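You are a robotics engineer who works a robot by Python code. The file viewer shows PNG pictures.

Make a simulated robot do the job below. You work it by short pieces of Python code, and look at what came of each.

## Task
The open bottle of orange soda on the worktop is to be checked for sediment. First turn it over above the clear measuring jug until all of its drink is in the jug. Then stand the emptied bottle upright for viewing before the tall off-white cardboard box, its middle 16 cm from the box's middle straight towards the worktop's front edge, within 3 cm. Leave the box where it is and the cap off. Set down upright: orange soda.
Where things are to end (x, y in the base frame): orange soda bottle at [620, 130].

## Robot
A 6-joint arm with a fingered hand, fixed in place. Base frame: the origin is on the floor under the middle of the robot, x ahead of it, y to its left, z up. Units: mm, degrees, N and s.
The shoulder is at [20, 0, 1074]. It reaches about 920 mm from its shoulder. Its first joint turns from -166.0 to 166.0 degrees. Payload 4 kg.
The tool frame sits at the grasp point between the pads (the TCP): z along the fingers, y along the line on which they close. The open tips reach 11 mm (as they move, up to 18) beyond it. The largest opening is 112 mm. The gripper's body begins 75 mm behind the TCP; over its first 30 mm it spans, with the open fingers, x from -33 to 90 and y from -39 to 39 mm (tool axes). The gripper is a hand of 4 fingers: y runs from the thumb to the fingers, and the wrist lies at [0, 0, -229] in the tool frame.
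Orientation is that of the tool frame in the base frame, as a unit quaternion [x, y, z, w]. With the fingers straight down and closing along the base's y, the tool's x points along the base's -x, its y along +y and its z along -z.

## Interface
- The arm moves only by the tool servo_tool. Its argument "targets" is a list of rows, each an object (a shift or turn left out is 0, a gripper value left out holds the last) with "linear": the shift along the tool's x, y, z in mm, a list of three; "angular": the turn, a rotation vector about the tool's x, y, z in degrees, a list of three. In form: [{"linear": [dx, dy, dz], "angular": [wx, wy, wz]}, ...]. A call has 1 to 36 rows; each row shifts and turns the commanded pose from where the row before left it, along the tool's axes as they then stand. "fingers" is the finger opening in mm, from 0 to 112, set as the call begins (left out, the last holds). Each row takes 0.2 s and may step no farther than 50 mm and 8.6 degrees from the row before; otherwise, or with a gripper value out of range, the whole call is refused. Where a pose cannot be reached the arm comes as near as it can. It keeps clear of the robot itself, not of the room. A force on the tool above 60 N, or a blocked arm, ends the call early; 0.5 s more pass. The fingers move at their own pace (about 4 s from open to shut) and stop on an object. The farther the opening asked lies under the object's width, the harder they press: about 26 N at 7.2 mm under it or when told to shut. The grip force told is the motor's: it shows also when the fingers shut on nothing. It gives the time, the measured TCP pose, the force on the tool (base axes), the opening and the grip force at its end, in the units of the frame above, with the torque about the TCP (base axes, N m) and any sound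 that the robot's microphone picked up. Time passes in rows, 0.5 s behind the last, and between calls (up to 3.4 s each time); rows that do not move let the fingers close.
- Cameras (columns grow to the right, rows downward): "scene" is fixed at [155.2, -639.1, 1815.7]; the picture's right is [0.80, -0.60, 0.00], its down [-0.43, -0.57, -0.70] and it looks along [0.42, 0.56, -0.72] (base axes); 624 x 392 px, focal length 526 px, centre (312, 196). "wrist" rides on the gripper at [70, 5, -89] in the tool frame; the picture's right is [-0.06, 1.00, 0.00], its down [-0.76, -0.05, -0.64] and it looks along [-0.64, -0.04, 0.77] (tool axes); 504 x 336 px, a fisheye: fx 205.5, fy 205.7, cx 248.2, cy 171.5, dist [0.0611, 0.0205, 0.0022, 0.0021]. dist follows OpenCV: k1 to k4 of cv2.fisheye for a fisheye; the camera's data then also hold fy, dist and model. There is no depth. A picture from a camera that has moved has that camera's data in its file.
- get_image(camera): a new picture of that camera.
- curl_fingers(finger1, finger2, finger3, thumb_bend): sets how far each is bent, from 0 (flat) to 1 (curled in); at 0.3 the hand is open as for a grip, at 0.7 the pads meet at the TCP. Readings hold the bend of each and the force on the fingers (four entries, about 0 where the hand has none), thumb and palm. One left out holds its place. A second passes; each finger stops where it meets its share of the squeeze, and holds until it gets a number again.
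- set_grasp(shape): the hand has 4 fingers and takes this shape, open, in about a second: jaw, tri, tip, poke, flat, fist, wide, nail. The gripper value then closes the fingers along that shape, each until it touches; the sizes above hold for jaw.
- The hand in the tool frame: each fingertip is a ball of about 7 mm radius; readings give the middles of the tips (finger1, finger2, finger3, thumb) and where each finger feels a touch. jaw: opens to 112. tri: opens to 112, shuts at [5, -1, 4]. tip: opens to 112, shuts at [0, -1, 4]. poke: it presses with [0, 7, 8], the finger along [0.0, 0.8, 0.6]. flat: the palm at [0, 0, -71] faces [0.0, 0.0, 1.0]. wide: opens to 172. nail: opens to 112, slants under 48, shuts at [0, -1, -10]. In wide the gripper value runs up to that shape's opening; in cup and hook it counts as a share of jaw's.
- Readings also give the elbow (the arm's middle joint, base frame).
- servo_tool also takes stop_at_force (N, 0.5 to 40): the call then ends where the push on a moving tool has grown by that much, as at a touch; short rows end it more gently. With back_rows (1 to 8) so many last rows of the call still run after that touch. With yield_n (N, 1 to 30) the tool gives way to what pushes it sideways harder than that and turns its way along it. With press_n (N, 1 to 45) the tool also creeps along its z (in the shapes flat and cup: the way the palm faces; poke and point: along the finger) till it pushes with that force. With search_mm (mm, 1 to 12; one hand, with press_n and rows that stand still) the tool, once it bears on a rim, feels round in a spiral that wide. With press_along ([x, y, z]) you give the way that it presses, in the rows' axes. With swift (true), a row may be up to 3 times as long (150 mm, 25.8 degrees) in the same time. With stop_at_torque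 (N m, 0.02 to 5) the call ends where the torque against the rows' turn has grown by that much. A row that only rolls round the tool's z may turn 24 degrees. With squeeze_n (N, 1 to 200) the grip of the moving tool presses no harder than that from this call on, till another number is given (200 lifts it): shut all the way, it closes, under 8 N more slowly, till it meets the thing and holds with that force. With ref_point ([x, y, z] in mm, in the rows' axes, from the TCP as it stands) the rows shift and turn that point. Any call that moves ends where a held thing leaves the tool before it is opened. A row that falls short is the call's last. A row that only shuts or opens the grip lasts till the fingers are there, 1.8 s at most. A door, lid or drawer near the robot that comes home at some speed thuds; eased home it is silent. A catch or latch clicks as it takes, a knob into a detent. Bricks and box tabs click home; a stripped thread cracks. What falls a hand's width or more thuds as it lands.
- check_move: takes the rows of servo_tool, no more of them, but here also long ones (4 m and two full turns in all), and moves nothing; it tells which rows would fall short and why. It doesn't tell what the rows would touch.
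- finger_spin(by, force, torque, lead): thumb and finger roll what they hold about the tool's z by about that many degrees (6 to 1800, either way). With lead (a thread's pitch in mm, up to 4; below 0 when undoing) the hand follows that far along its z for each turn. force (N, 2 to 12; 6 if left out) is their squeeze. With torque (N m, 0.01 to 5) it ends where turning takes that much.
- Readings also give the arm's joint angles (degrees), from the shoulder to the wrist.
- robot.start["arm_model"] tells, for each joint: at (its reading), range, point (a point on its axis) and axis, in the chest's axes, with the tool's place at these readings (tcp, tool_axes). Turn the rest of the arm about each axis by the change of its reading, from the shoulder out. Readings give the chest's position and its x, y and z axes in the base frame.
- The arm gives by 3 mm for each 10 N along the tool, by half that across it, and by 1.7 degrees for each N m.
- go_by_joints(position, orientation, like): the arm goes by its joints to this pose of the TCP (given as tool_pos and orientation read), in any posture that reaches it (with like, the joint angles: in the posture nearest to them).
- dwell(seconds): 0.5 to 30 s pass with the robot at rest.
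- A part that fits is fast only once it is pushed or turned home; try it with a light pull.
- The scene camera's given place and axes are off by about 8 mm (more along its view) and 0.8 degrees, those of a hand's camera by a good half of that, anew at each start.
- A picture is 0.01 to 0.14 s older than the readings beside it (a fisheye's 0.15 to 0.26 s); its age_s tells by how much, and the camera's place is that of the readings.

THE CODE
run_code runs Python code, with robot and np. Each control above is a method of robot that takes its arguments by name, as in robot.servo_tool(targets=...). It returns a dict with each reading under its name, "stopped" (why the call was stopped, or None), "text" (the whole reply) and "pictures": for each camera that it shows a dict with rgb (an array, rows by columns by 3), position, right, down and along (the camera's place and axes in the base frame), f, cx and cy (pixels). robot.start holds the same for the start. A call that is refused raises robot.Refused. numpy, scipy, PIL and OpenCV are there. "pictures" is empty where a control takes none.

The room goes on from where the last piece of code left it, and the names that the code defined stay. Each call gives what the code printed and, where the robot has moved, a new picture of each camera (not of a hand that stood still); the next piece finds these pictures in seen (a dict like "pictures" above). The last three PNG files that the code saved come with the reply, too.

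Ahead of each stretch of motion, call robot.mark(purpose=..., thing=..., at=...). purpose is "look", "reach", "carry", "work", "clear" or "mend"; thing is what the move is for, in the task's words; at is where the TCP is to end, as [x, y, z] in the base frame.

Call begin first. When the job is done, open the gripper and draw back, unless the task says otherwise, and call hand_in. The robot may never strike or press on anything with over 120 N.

Request:
begin()

```text
The code runs in /workdir/runs/start0.
time_s: 0.0
tool_pos: [308.3, 111.6, 1294.6]
orientation: [0.0, 1.0, 0.0, 0.0]
force: [0.0, -0.4, 0.2]
ft_torque: [0.02, 0.0, -0.01]
grip_width: 112.1
finger_force: 0.0
shape: jaw
bend: [0.3, 0.3, 0.3, 0.3]
finger forces: [0.1, 0.0, 0.0, 0.0, 0.0, 0.1]
fingertips: [[19.5, 62.6, 5.0], [-0.4, 61.9, 4.3], [-18.8, 62.2, 5.0], [0.3, -64.5, 2.5]]
joint angles: [-21.1, -4.0, 0.0, 89.7, -0.7, 94.2, -68.2]
elbow: [31.9, 3.5, 1463.8]
chest position: [0.1, -0.3, 1073.1]
chest axes: [[1.0, 0.0, 0.0], [0.0, 1.0, 0.0], [0.0, 0.0, 1.0]]
at 0 s; pictures: scene, wrist
```

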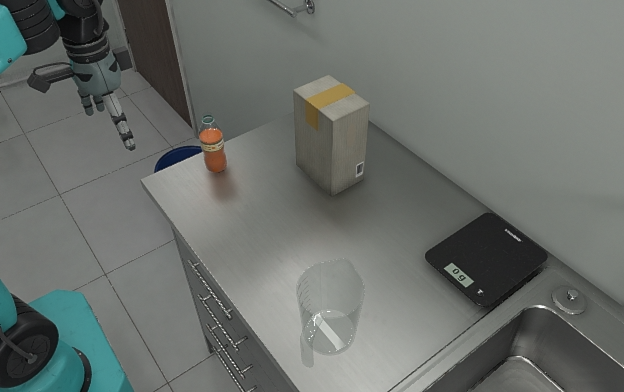

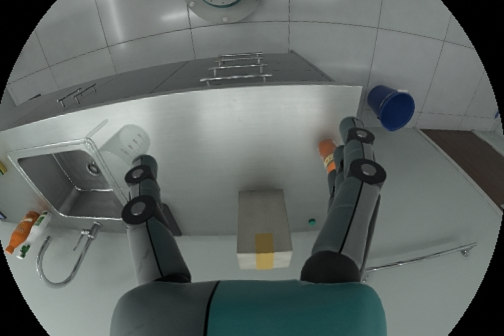

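```python
from PIL import Image
import cv2
s=robot.start
for k,v in s.items():
    if k!='pictures': print(k,v)
for c,p in s['pictures'].items():
    print(c,{k:v for k,v in p.items() if k!='rgb'})
def save(im,name,crop=None,k=3):
    if crop: im=im[crop[1]:crop[3],crop[0]:crop[2]]
    Image.fromarray(np.ascontiguousarray(im).astype(np.uint8)).resize((im.shape[1]*k,im.shape[0]*k),Image.BICUBIC).save(name)
S0=s['pictures']['scene'];W0=s['pictures']['wrist']
save(S0['rgb'],'s.png');save(W0['rgb'],'w.png')
```

```text
stopped None
text time_s: 0.0
tool_pos: [308.3, 111.6, 1294.6]
orientation: [0.0, 1.0, 0.0, 0.0]
force: [0.0, -0.4, 0.2]
ft_torque: [0.02, 0.0, -0.01]
grip_width: 112.1
finger_force: 0.0
shape: jaw
bend: [0.3, 0.3, 0.3, 0.3]
finger forces: [0.1, 0.0, 0.0, 0.0, 0.0, 0.1]
fingertips: [[19.5, 62.6, 5.0], [-0.4, 61.9, 4.3], [-18.8, 62.2, 5.0], [0.3, -64.5, 2.5]]
joint angles: [-21.1, -4.0, 0.0, 89.7, -0.7, 94.2, -68.2]
elbow: [31.9, 3.5, 1463.8]
chest position: [0.1, -0.3, 1073.1]
chest axes: [[1.0, 0.0, 0.0], [0.0, 1.0, 0.0], [0.0, 0.0, 1.0]]
time_s 0.0
tool_pos [308.3, 111.6, 1294.6]
orientation [0.0, 1.0, 0.0, 0.0]
force [0.0, -0.4, 0.2]
ft_torque [0.02, 0.0, -0.01]
grip_width 112.1
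finger_force 0.0
shape jaw
bend [0.3, 0.3, 0.3, 0.3]
finger forces [0.1, 0.0, 0.0, 0.0, 0.0, 0.1]
fingertips [[19.5, 62.6, 5.0], [-0.4, 61.9, 4.3], [-18.8, 62.2, 5.0], [0.3, -64.5, 2.5]]
joint angles [-21.1, -4.0, 0.0, 89.7, -0.7, 94.2, -68.2]
elbow [31.9, 3.5, 1463.8]
chest position [0.1, -0.3, 1073.1]
chest axes [[1.0, 0.0, 0.0], [0.0, 1.0, 0.0], [0.0, 0.0, 1.0]]
arm_model {'at': [-21.06, -3.95, 0.0, 89.72, -0.7, 94.23, -68.23], 'range': [[-164.0, 164.0], [-84.0, 118.0], [0.0, 0.0], [2.0, 147.0], [-84.0, 84.0], [-115.0, 115.0], [-172.0, 172.0]], 'point': [[20.0, 0.0, -164.7], [20.0, 0.0, 0.0], [12.5, -2.9, 116.3], [29.7, 3.7, 390.1], [235.5, 83.0, 443.8], [307.4, 111.7, 449.5], [307.4, 111.6, 379.5]], 'axis': [[0.0, 0.0, -1.0], [-0.3593, 0.9332, 0.0], [0.0, 0.0, 0.0], [-0.3593, 0.9332, 0.0], [0.0688, 0.0265, -0.9973], [-0.3706, 0.9288, -0.0009], [0.0004, -0.0008, -1.0]], 'slides': [False, False, False, False, False, False, False], 'tcp': [307.5, 111.5, 220.8], 'tool_axes': [[-1.0, 0.0002, -0.0004], [0.0002, 1.0, -0.0008], [0.0004, -0.0008, -1.0]]}
scene {'position': array([ 155.2, -639.1, 1815.7]), 'right': array([ 0.7969, -0.6041,  0.    ]), 'down': array([-0.4331, -0.5713, -0.6972]), 'along': array([ 0.4212,  0.5556, -0.7169]), 'f': 525.9, 'cx': 312.0, 'cy': 196.0, 'age_s': 0.107}
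wrist {'position': array([ 239.1,  117. , 1384.2]), 'right': array([ 6.45e-02,  9.98e-01, -9.00e-04]), 'down': array([ 0.7645, -0.0488,  0.6429]), 'along': array([ 0.6414, -0.0421, -0.766 ]), 'f': 205.5, 'cx': 248.2, 'cy': 171.5, 'fy': 205.7, 'dist': array([0.0611, 0.0205, 0.0022, 0.0021]), 'model': 'fisheye', 'age_s': 0.235}
at 0 s; pictures: s.png, w.png
```

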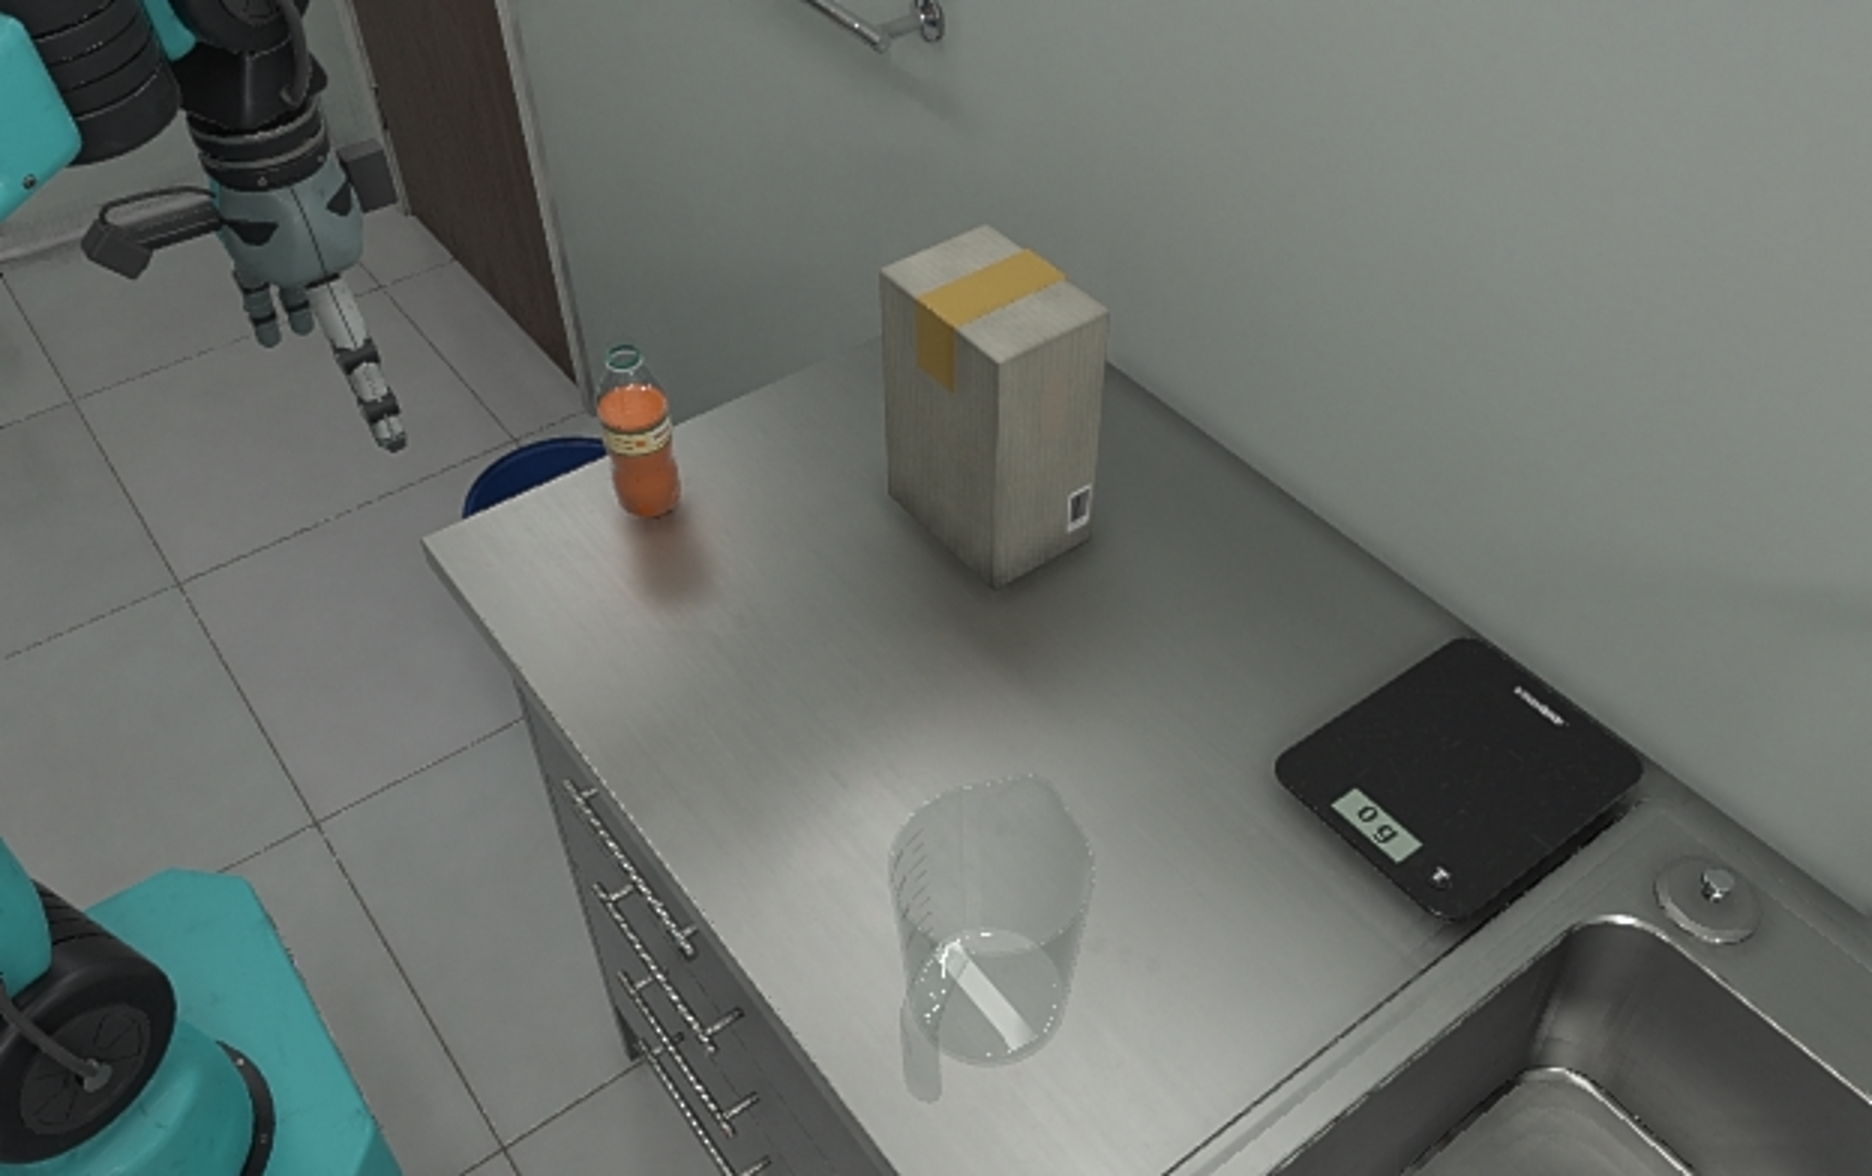

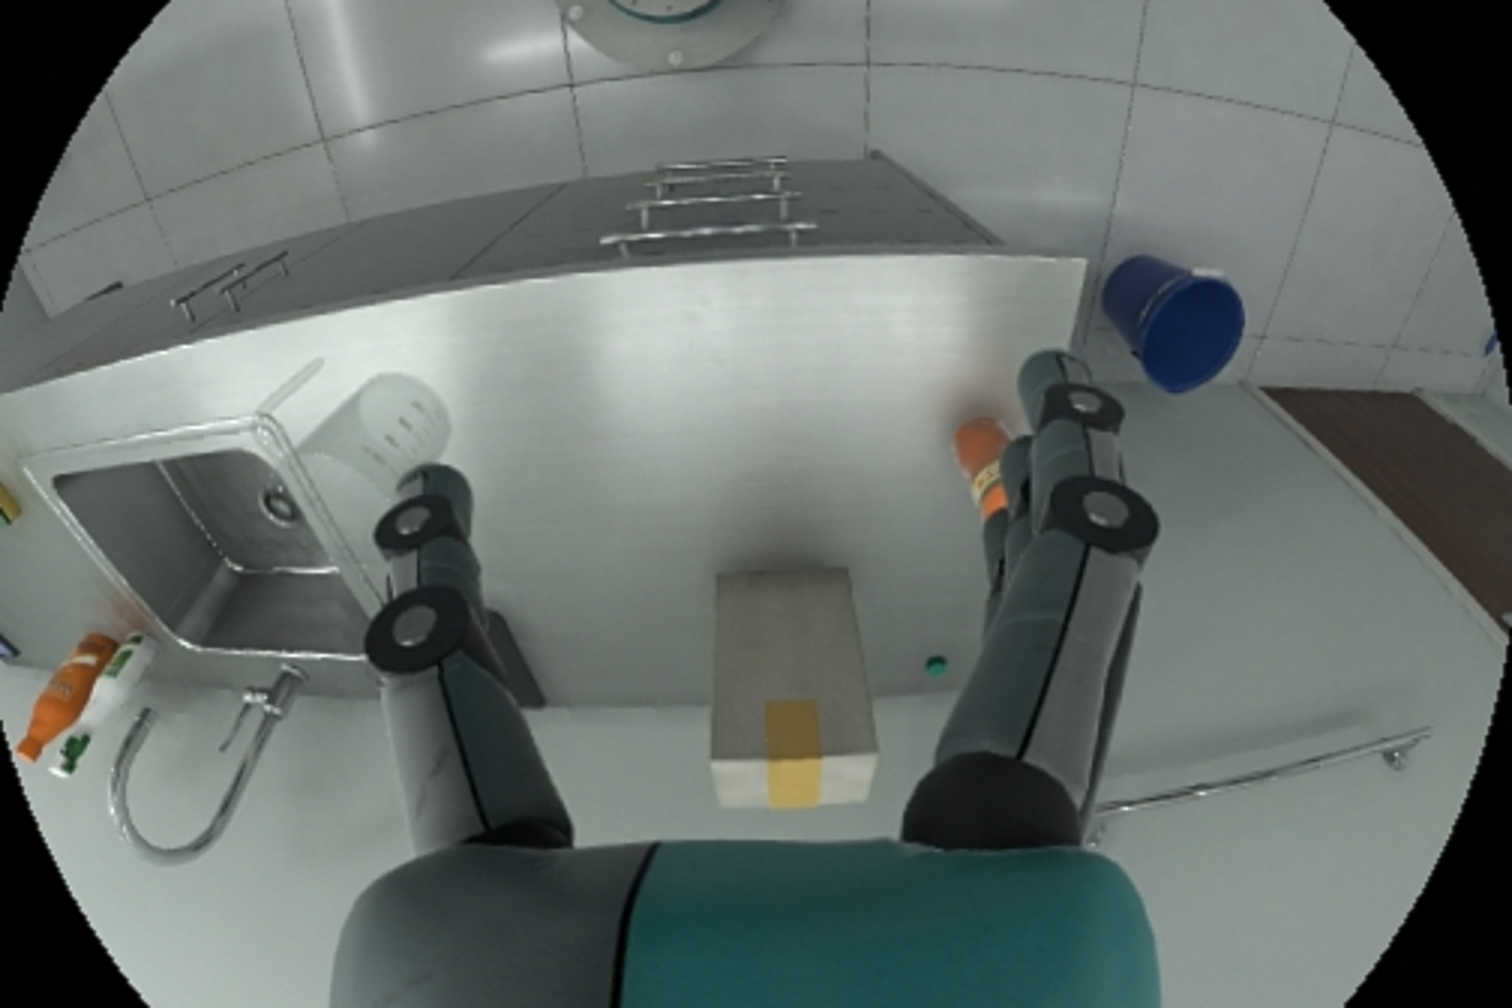

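```python
from scipy.spatial.transform import Rotation as Rot
np.set_printoptions(precision=1,suppress=True)
def ray(P,u,v):
    if P.get('model')=='fisheye':
        xd=(u-P['cx'])/P['f'];yd=(v-P['cy'])/P['fy'];td=np.hypot(xd,yd);k=P['dist'];t=td
        for i in range(30):
            t-= (t*(1+k[0]*t**2+k[1]*t**4+k[2]*t**6+k[3]*t**8)-td)/(1+3*k[0]*t**2+5*k[1]*t**4+7*k[2]*t**6+9*k[3]*t**8)
        d=np.array([np.sin(t)*xd/td,np.sin(t)*yd/td,np.cos(t)])
    else:
        d=np.array([(u-P['cx'])/P['f'],(v-P['cy'])/P['f'],1.])
    d=d[0]*P['right']+d[1]*P['down']+d[2]*P['along']
    return np.array(P['position'],float),d/np.linalg.norm(d)
def proj(P,X):
    d=np.array(X,float)-P['position'];x,y,z=d@P['right'],d@P['down'],d@P['along']
    if P.get('model')=='fisheye':
        r=np.hypot(x,y);t=np.arctan2(r,z);k=P['dist'];td=t*(1+k[0]*t**2+k[1]*t**4+k[2]*t**6+k[3]*t**8)
        return np.stack([P['cx']+P['f']*td*x/r,P['cy']+P['fy']*td*y/r],-1)
    return np.stack([P['cx']+P['f']*x/z,P['cy']+P['f']*y/z],-1)
def tri(*rs):
    A=0;b=0
    for o,d in rs:
        M=np.eye(3)-np.outer(d,d);A=A+M;b=b+M@o
    X=np.linalg.solve(A,b)
    return X,[round(float(np.linalg.norm(np.cross(X-o,d))),1) for o,d in rs]
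def onz(r,z):
    o,d=r;return o+d*(z-o[2])/d[2]
def px(u,v,k=3,o=(0,0)): return ((u+.5)/k-.5+o[0],(v+.5)/k-.5+o[1])
pairs={'corner':((424,540),(1086,259)),'bfl':((889,493),(848,568)),'bfr':((997,587),(718,574)),'tfl':((880,270),(876,751)),'tfr':((1001,364),(711,759)),'tbl':((986,225),(866,801)),'tbr':((1108,311),(720,806))}
for n,(a,b) in pairs.items(): print(n,tri(ray(S0,*px(*a)),ray(W0,*px(*b))))
def avg(cam,n=8):
    ps=[robot.get_image(camera=cam)['pictures'][cam] for i in range(n)]
    P=dict(ps[-1]);P['rgb']=np.mean([p['rgb'].astype(float) for p in ps],0);return P
S1=avg('scene');W1=avg('wrist')
save(S1['rgb'],'a.png',(180,100,250,185),12)
save(S1['rgb'],'b.png',(280,245,380,380),8)
save(W1['rgb'],'c.png',(70,105,170,195),10)
```

```text
corner (array([394.5, 414.5, 863.7]), [1.0, 1.0])
bfl (array([740.1, 201.2, 886.2]), [1.4, 1.4])
bfr (array([741.2,  52.5, 887. ]), [0.3, 0.3])
tfl (array([ 736.1,  199.4, 1120.7]), [1.6, 1.6])
tfr (array([ 737.6,   53. , 1120.3]), [1.8, 1.8])
tbl (array([ 839. ,  198.7, 1122.3]), [2.7, 2.7])
tbr (array([ 837.8,   51.6, 1122.8]), [1.3, 1.3])
at 0 s; pictures: a.png, b.png, c.png
```

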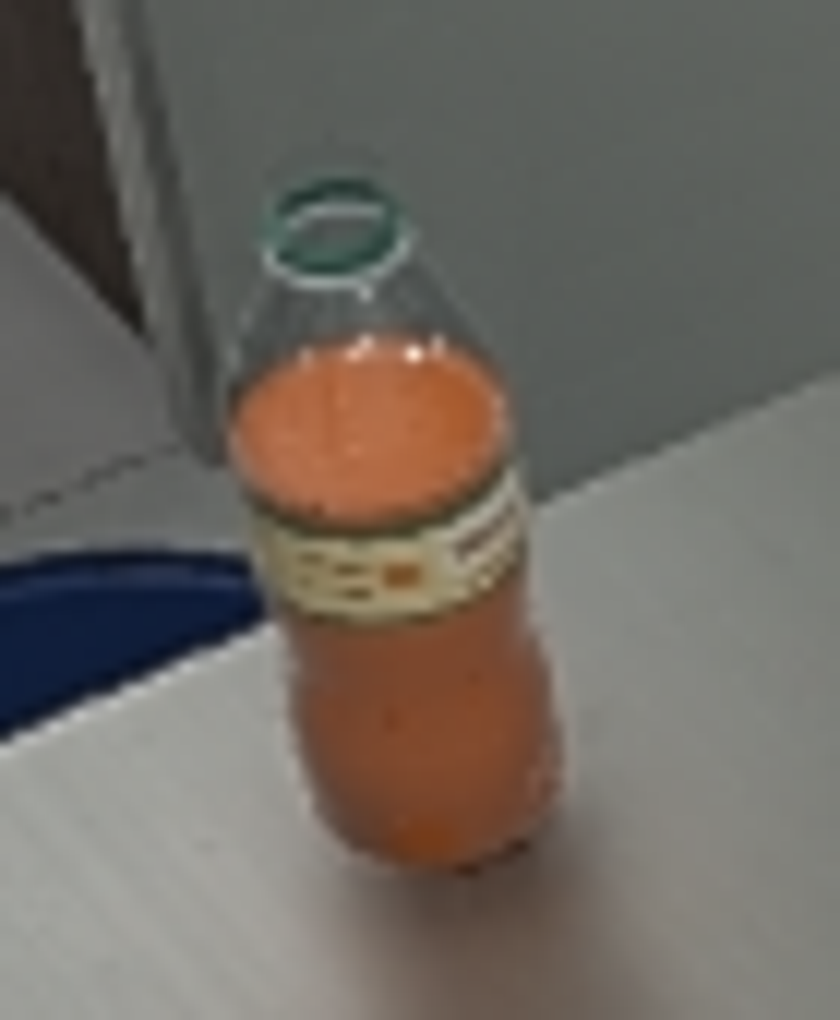

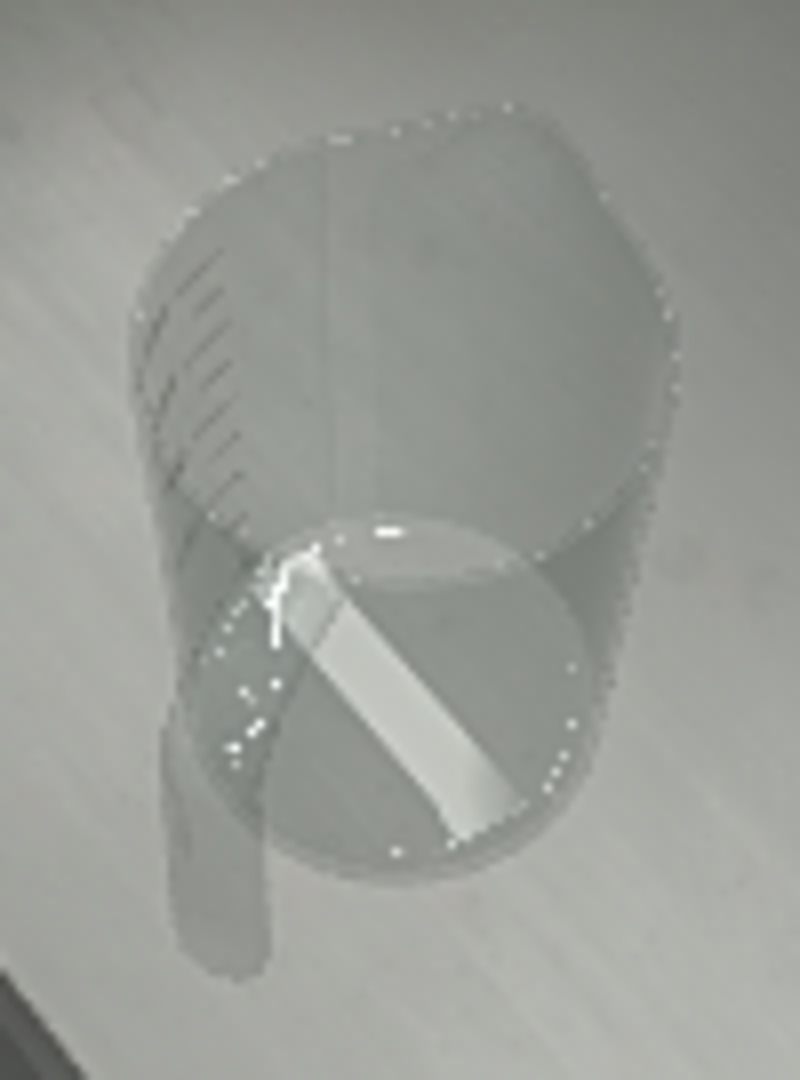

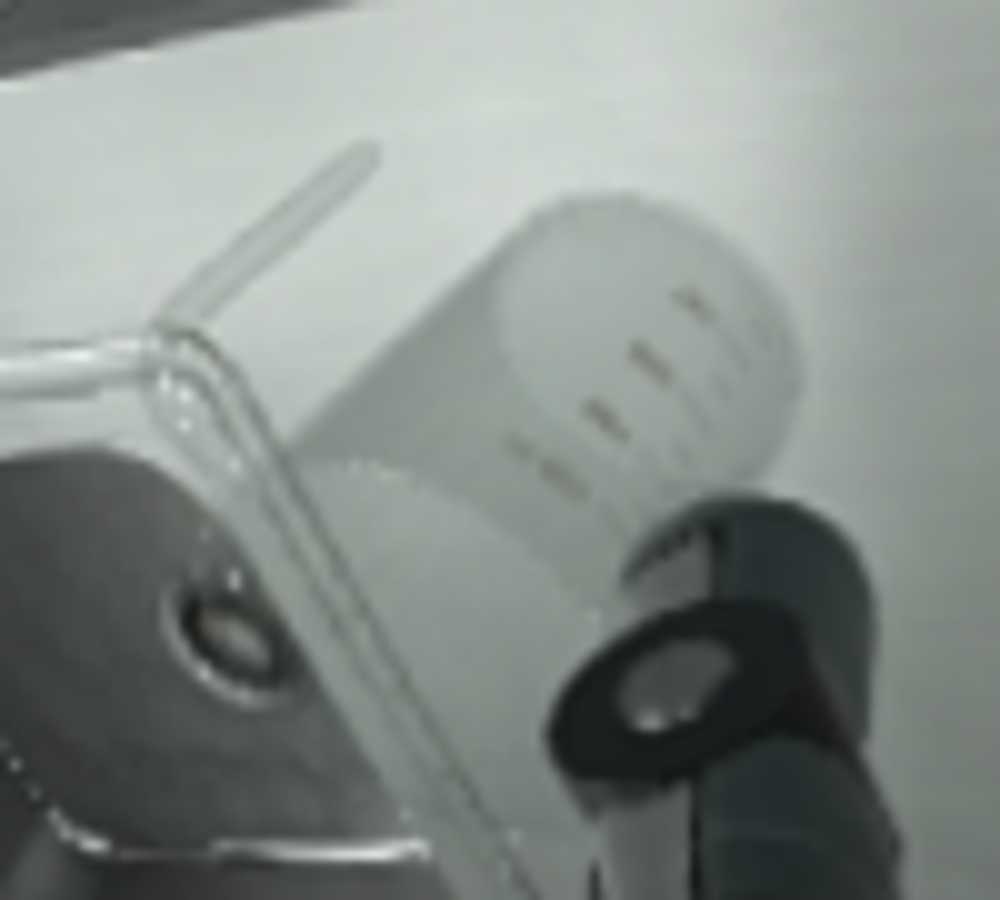

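```python
def enh(im,lo=None,hi=None):
    lo=np.percentile(im,0.5) if lo is None else lo;hi=np.percentile(im,99.5) if hi is None else hi
    return np.clip((im-lo)/(hi-lo)*255,0,255)
save(enh(S1['rgb'],20,170),'a.png',(0,0,240,392),4)
save(enh(W1['rgb'],20,220),'b.png',(160,0,460,180),5)
save(enh(W1['rgb'],20,220),'c.png',(220,120,370,280),8)
R0=Rot.from_quat(s['orientation'])
for t in s['fingertips']:
    X=np.array(s['tool_pos'])+R0.apply(t);print(X,(proj(S0,X)+.5)*4,(proj(W0,X)+.5)*3)
```

```text
[ 288.8  174.2 1289.6] [335.5 416. ] [1077.8  375.1]
[ 308.7  173.5 1290.3] [381.6 398.6] [1052.7  466.1]
[ 327.1  173.8 1289.6] [423.5 384.4] [1032.6  532.9]
[ 308.    47.1 1292.1] [499.8 547.3] [428.8 500.8]
at 0 s; pictures: a.png, b.png, c.png
```

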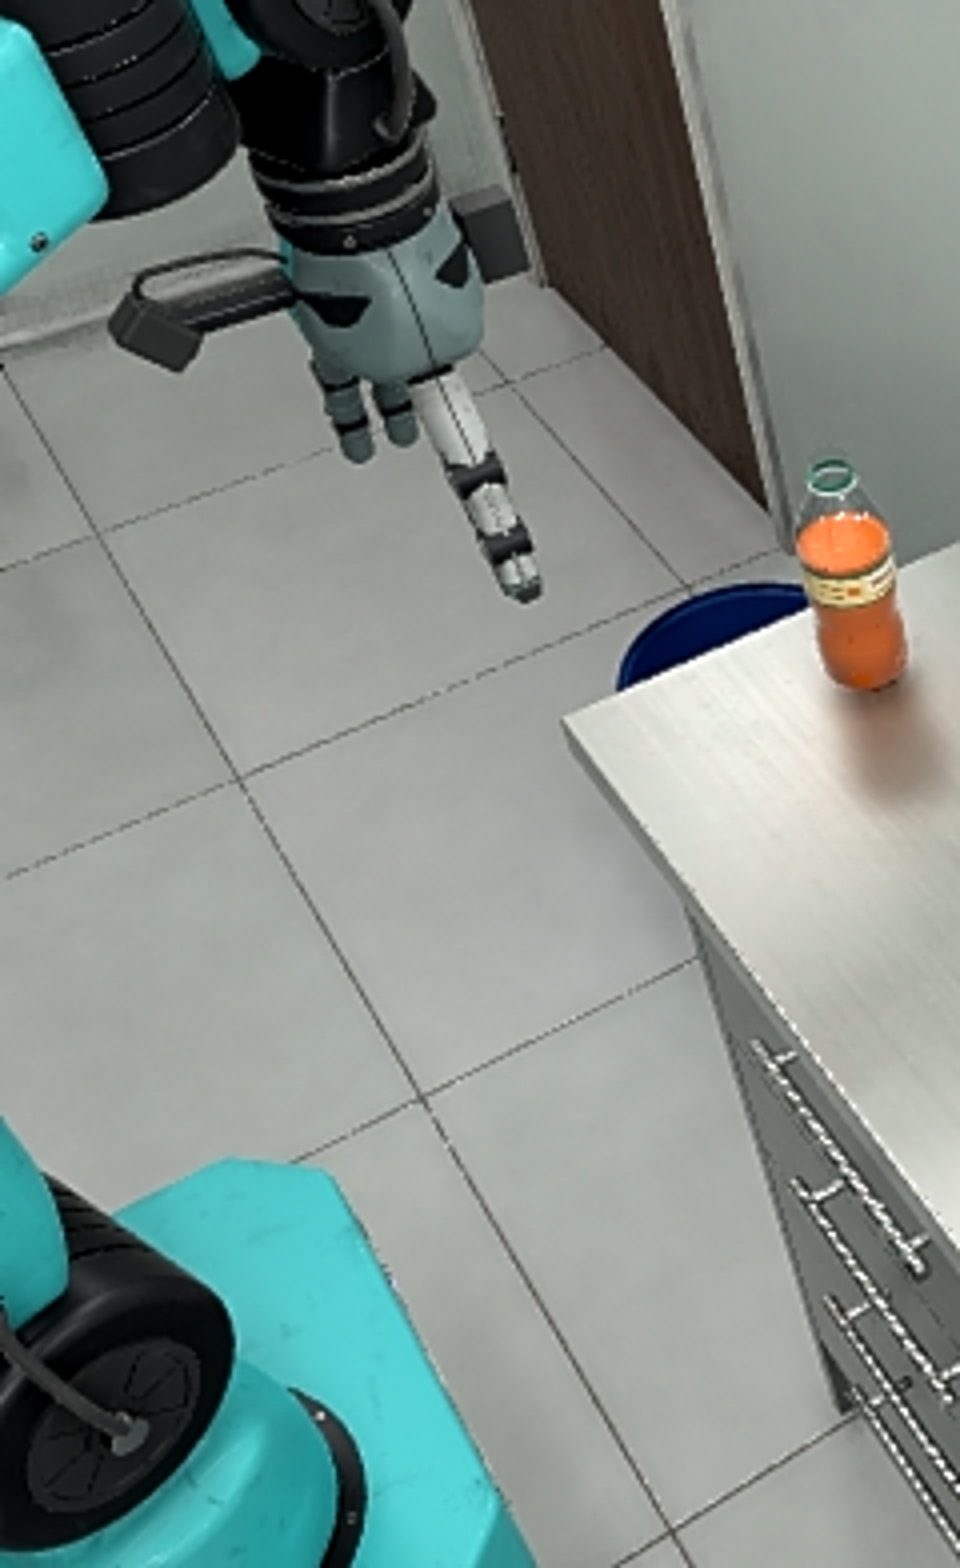

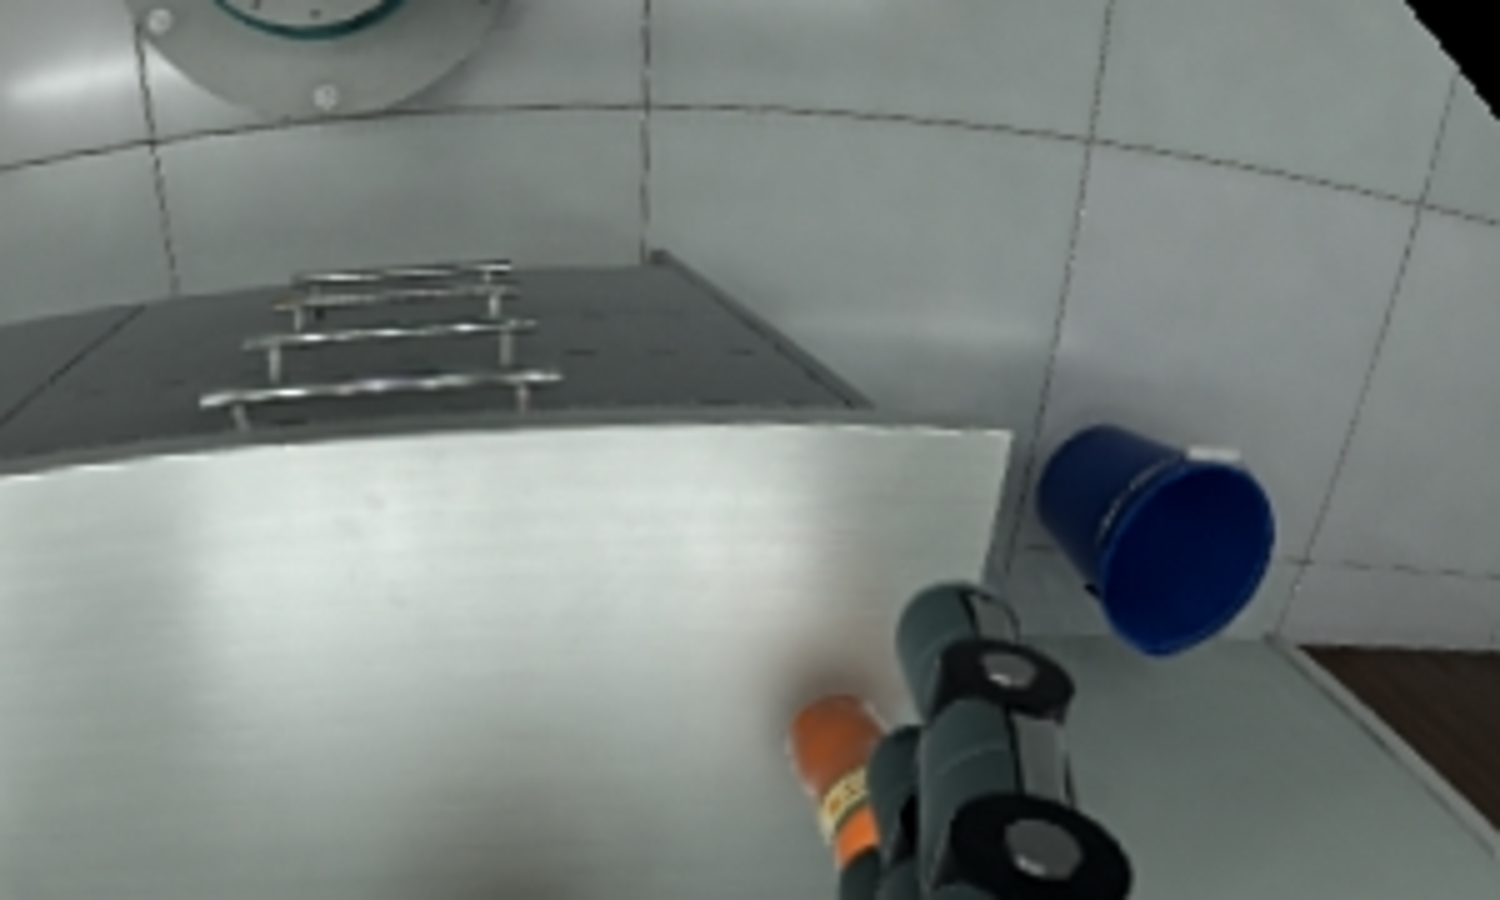

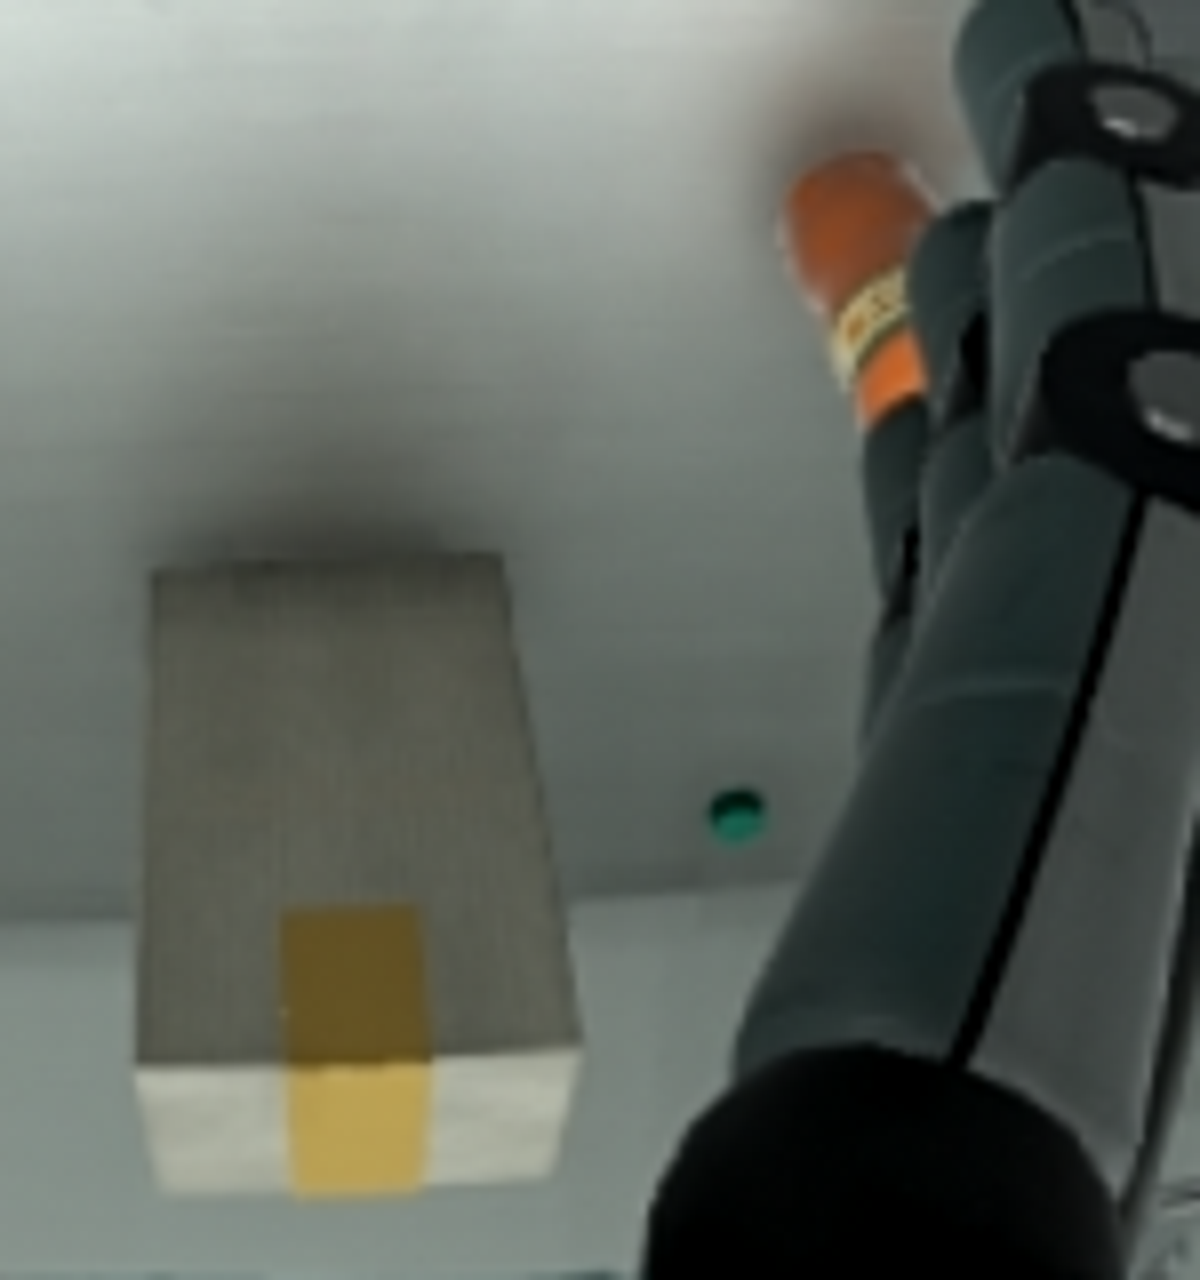

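```python
from scipy.optimize import least_squares
sf=[(672,1530),(422,1099),(240,779),(99,535),(692,587),(512,381)]
wf=[(152,143),(648,105),(1091,141),(1420,204),(1306,561)]
for a in sf: print('s',onz(ray(S0,*px(*a,4)),0))
for a in wf: print('w',onz(ray(W0,*px(*a,5,(160,0))),0))
print(onz(ray(W0,*px(324,139)),0),onz(ray(W0,*px(148,200)),0))
```

```text
s [247.8 339.3   0. ]
s [250.7 927.3   0. ]
s [ 257.1 1513.3    0. ]
s [ 261.  2093.6    0. ]
s [ 854.8 1507.     0. ]
s [ 856.4 2093.8    0. ]
w [ 231.9 -241.4    0. ]
w [233.1 363.2   0. ]
w [238.7 958.1   0. ]
w [ 241.1 1548.     0. ]
w [ 832.8 1543.6    0. ]
[ 225.  -842.2    0. ] [  223.7 -1450.6     0. ]
at 0 s; pictures: none, as the robot has not moved
```

```python
def adj(P,d):
    Q=dict(P);R=Rot.from_rotvec(np.radians(d[3:6]))
    Q['position']=P['position']+d[:3]
    for k in('right','down','along'):Q[k]=R.apply(P[k])
    return Q
tipsX=[np.array(s['tool_pos'])+R0.apply(t) for t in s['fingertips']]
sidx=[(0,1),(0,2),(0,3),(0,4),(1,3),(1,4)];widx=[(0,0),(0,1),(0,2),(0,3),(1,3)]
wbox={'bfl':(502,553),'bfr':(152,570),'tfl':(581,1044),'tfr':(136,1068),'tbl':(551,1176),'tbr':(160,1191)}
def res(x,show=False):
    S=adj(S0,x[:6]);W=adj(W0,x[6:12])
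    gx,gy,gp,ga=x[12:16];H=x[16];bx,by,bw,bd,bh,ba=x[17:23];cx,cy=x[23:25]
    r=list(x[:3]/6)+list(x[3:6]/.6)+list(x[6:9]/3)+list(x[9:12]/.35)
    Rg=Rot.from_euler('z',ga,degrees=True)
    G=lambda i:np.array([gx,gy,0])+Rg.apply([gp*i[0],gp*i[1],0])
    for a,i in zip(sf,sidx): r+=list((proj(S,G(i))-px(*a,4))/.5)
    for a,i in zip(wf,widx): r+=list((proj(W,G(i))-px(*a,5,(160,0)))/.5)
    for a,i in zip([(324,139),(148,200)],[(0,-1),(0,-2)]): r+=list((proj(W,G(i))-px(*a))/.6)
    Rb=Rot.from_euler('z',ba,degrees=True)
    for n in wbox:
        X=np.array([bx,by,H])+Rb.apply([(-1 if n[1]=='f' else 1)*bd/2,(1 if n[2]=='l' else -1)*bw/2,bh if n[0]=='t' else 0])
        r+=list((proj(S,X)-px(*pairs[n][0]))/.6)+list((proj(W,X)-px(*wbox[n],8,(220,120)))/.5)
    X=[cx,cy,H];r+=list((proj(S,X)-px(563,719,4))/.5)+list((proj(W,X)-px(1011,433,5,(160,0)))/.5)
    for X,a in zip([tipsX[0],tipsX[1],tipsX[3]],[(358,446),(402,429),(522,583)]): r+=list((proj(S,X)-px(*a,4))/1.)
    r+=[(bx-780)/5,(by-130)/5]
    return np.array(r)
x0=np.r_[np.zeros(12),232,-241,600,0,880,785,128,148,100,235,0,395,414]
o=least_squares(res,x0);xs=o.x
np.set_printoptions(precision=2)
print(xs,o.cost);print(np.sqrt(np.diag(np.linalg.inv(o.jac.T@o.jac))));print(o.fun)
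np.set_printoptions(precision=1)
SC=adj(S1,xs[:6]);WC=adj(W1,xs[6:12]);H=xs[16]
```

```text
[   2.02    3.94    0.88    0.74    0.23    0.12   -0.9     2.36    4.08
    0.35   -0.32   -0.04  236.68 -229.    601.61   -0.41  909.71  777.71
  130.52  145.69  101.79  226.14   -0.13  383.42  397.23] 12.994924830225035
[3.37 3.63 2.88 0.09 0.17 0.23 2.02 2.28 1.85 0.11 0.18 0.23 4.55 3.62
 1.34 0.23 3.3  2.47 2.7  1.17 1.41 1.69 0.44 1.96 3.34]
[ 0.34  0.66  0.15  1.24  0.38  0.2  -0.3   0.79  1.36  1.01 -0.91 -0.1
  0.38  0.75  0.84 -0.73  0.32 -0.2   0.72 -0.35 -1.97 -0.2  -0.71  0.58
  0.49 -0.74 -0.82  0.25 -0.09 -0.32  0.58  0.29 -0.18  0.73 -0.06  0.26
 -0.02 -0.42  0.57  0.   -0.27  0.43 -0.95  0.84 -0.14  0.65  0.24  0.28
  0.25  0.53 -0.46 -0.38 -0.67  0.11  0.01  0.11  0.62 -0.82  0.51  0.2
  0.73  0.16  0.47 -0.4   0.01 -0.64 -0.31  0.38  0.12  0.19 -0.37 -1.29
 -0.46  0.1 ]
at 0 s; pictures: none, as the robot has not moved
```

```python
# jug base circle
jb=[(180,720),(270,845),(400,886),(520,850),(585,780)]
jbw=[(600,192),(680,207),(760,270),(802,370),(770,465),(530,222)]
def circ(P):
    P=np.array(P);A=np.c_[2*P[:,:2],np.ones(len(P))];c=np.linalg.lstsq(A,(P[:,:2]**2).sum(1),rcond=None)[0];r=np.sqrt(c[2]+c[0]**2+c[1]**2)
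    return c[:2],round(r,1),np.round(np.linalg.norm(P[:,:2]-c[:2],axis=1)-r,1)
print('base s',circ([onz(ray(SC,*px(*a,8,(280,245))),H) for a in jb]))
print('floor s',circ([onz(ray(SC,*px(*a,8,(280,245))),H+4) for a in [(400,515),(520,555),(590,680),(545,810),(400,868),(270,825),(188,700),(235,590)]]))
print('base w',circ([onz(ray(WC,*px(*a,10,(70,105))),H) for a in jbw]))
rim=[(130,360),(140,300),(190,212),(260,163),(330,140),(665,300),(680,370),(650,460),(590,523),(540,557),(430,588),(215,520),(155,450)]
for h in (120,130,140,150,160,170):
    print(h,circ([onz(ray(SC,*px(*a,8,(280,245))),H+h) for a in rim])[:2], [onz(ray(WC,*px(*a,10,(70,105))),H+h) for a in [(350,462),(450,490),(530,545),(590,610)]])
# bottle
o_=(180,100)
for n,a in {'ring':(337,228),'liq':(368,430),'bot':(435,790),'top':(331,180)}.items():
    print(n,[onz(ray(SC,*px(*a,12,o_)),H+h) for h in {'ring':(160,170,180,190),'liq':(110,120,130),'bot':(0,10,20),'top':(170,180,190,200)}[n]])
print('w',[onz(ray(WC,*px(858,220,8,(220,120))),H+h) for h in (0,10,20)])
print('logo',tri(ray(SC,*px(403,575,12,o_)),ray(WC,*px(855,327,8,(220,120)))))
save(enh(S1['rgb'][105:140,192:228],80,130),'a.png',None,24)
```

```text
base s (array([ 494.5, -225.3]), np.float64(51.9), array([ 0.3, -0.6,  0.4,  0.2, -0.2]))
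floor s (array([ 493.1, -227. ]), np.float64(47.8), array([-0. ,  0.5, -0.3,  0.3, -0.2, -0.8,  1.7, -1.3]))
base w (array([ 497.1, -227.4]), np.float64(50.4), array([ 0.4,  0.8, -0.2, -1.1,  0.8, -0.7]))
120 (array([ 504.3, -214.2]), np.float64(61.0)) [array([ 453. , -236.5, 1029.7]), array([ 463.9, -211.3, 1029.7]), array([ 481.7, -196.2, 1029.7]), array([ 502.4, -188.4, 1029.7])]
130 (array([ 499.9, -219.6]), np.float64(60.3)) [array([ 447. , -226.5, 1039.7]), array([ 457.6, -202.1, 1039.7]), array([ 474.9, -187.4, 1039.7]), array([ 495. , -179.8, 1039.7])]
140 (array([ 495.5, -224.9]), np.float64(59.5)) [array([ 441. , -216.6, 1049.7]), array([ 451.3, -192.8, 1049.7]), array([ 468.1, -178.6, 1049.7]), array([ 487.6, -171.3, 1049.7])]
150 (array([ 491.1, -230.3]), np.float64(58.7)) [array([ 435. , -206.7, 1059.7]), array([ 445. , -183.6, 1059.7]), array([ 461.3, -169.8, 1059.7]), array([ 480.3, -162.7, 1059.7])]
160 (array([ 486.7, -235.6]), np.float64(57.9)) [array([ 429. , -196.8, 1069.7]), array([ 438.7, -174.4, 1069.7]), array([ 454.6, -161. , 1069.7]), array([ 472.9, -154.1, 1069.7])]
170 (array([ 482.3, -241. ]), np.float64(57.2)) [array([ 423.1, -186.8, 1079.7]), array([ 432.4, -165.2, 1079.7]), array([ 447.8, -152.2, 1079.7]), array([ 465.5, -145.5, 1079.7])]
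ring [array([ 555.3,  312.3, 1069.7]), array([ 550. ,  299.6, 1079.7]), array([ 544.6,  286.9, 1089.7]), array([ 539.3,  274.2, 1099.7])]
liq [array([ 554. ,  312.8, 1019.7]), array([ 549. ,  300.9, 1029.7]), array([ 544.1,  289. , 1039.7])]
bot [array([559.5, 326.5, 909.7]), array([555. , 315.9, 919.7]), array([550.6, 305.3, 929.7])]
top [array([ 556.6,  313.9, 1079.7]), array([ 551.2,  301. , 1089.7]), array([ 545.8,  288.1, 1099.7]), array([ 540.3,  275.3, 1109.7])]
w [array([566.8, 328.8, 909.7]), array([559.9, 324.4, 919.7]), array([553. , 320. , 929.7])]
logo (array([549.4, 298. , 994. ]), [0.0, 0.0])
at 0 s; pictures: a.png
```

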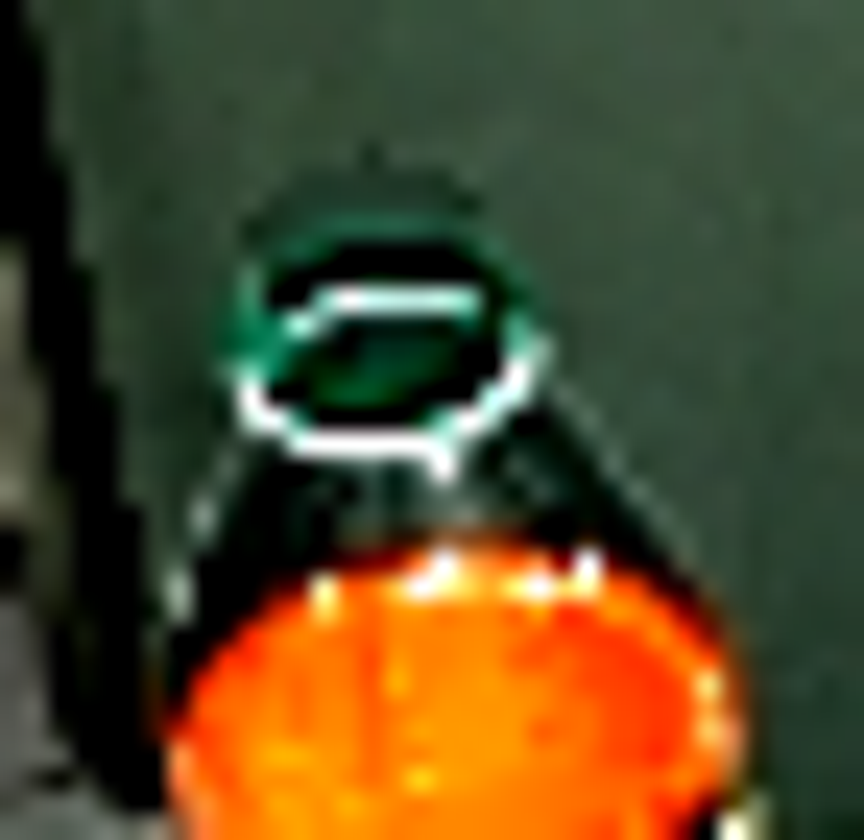

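```python
print('handle end',tri(ray(SC,*px(222,960,8,(280,245))),ray(WC,*px(366,153,10,(70,105)))))
print('handle knee',tri(ray(SC,*px(215,750,8,(280,245))),ray(WC,*px(165,340,10,(70,105)))))
print('spout',onz(ray(SC,*px(515,103,8,(280,245))),H+140))
T0=np.array(s['tool_pos'])
def onplane(r,n,c):
    o,d=r;n=np.array(n,float);return o+d*(c-o@n)/(d@n)
for a,xx in [((1105,510),28),((1085,403),27),((985,830),28),((415,627),10),((408,520),9)]:
    X=onplane(ray(WC,*px(*a)),[1,0,0],T0[0]-xx);print('joint',R0.inv().apply(X-T0))
for a in [(108,330),(180,372),(203,340),(130,292),(140,270)]:
    X=onplane(ray(SC,*px(*a,4)),[0,1,0],117);print('cam',R0.inv().apply(X-T0))
print((proj(SC,W0['position'])+.5)*4)
# bottle overlay
def overlay(P,crop,k,curves,name,lo=None,hi=None):
    im=P['rgb'][crop[1]:crop[3],crop[0]:crop[2]].astype(float)
    if lo is not None: im=enh(im,lo,hi)
    im=cv2.resize(im.astype(np.uint8),None,fx=k,fy=k,interpolation=cv2.INTER_CUBIC)
    for C in curves:
        q=(proj(P,C)-crop[:2]+.5)*k-.5
        for p in np.atleast_2d(q): cv2.circle(im,(int(round(p[0])),int(round(p[1]))),1,(0,80,255),-1)
    Image.fromarray(im).save(name)
def ring(c,r,ax=(0,0,1),n=40):
    ax=np.array(ax,float);u=np.cross(ax,[0.3,.9,.1]);u/=np.linalg.norm(u);v=np.cross(ax,u);t=np.linspace(0,2*np.pi,n,endpoint=False)
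    return np.array(c)+r*(np.outer(np.cos(t),u)+np.outer(np.sin(t),v))
B=np.array([558,323.])
prof=[(0,21),(25,29),(72,28),(101,29),(151,14),(165,12.5)]
cur=[ring([*B,H+h],r) for h,r in prof]
overlay(SC,(180,100,250,185),12,cur,'a.png');overlay(WC,(300,125,360,195),12,cur,'b.png')
```

```text
handle end (array([ 411.4, -269.1,  939.1]), [0.5, 0.5])
handle knee (array([ 411.2, -269.9, 1032.5]), [0.8, 0.8])
spout [ 557.9 -187.7 1049.7]
joint [ 28.   45.1 -46.3]
joint [ 27.   54.4 -21.8]
joint [ 28.   21.7 -78.9]
joint [ 10.  -42.5 -43.1]
joint [  9.  -55.3 -17.8]
cam [  93.1    5.4 -111.9]
cam [ 77.    5.4 -87.6]
cam [ 65.4   5.4 -96.5]
cam [  81.4    5.4 -122.7]
cam [  75.4    5.4 -129.3]
[200.  360.3]
at 0 s; pictures: a.png, b.png
```

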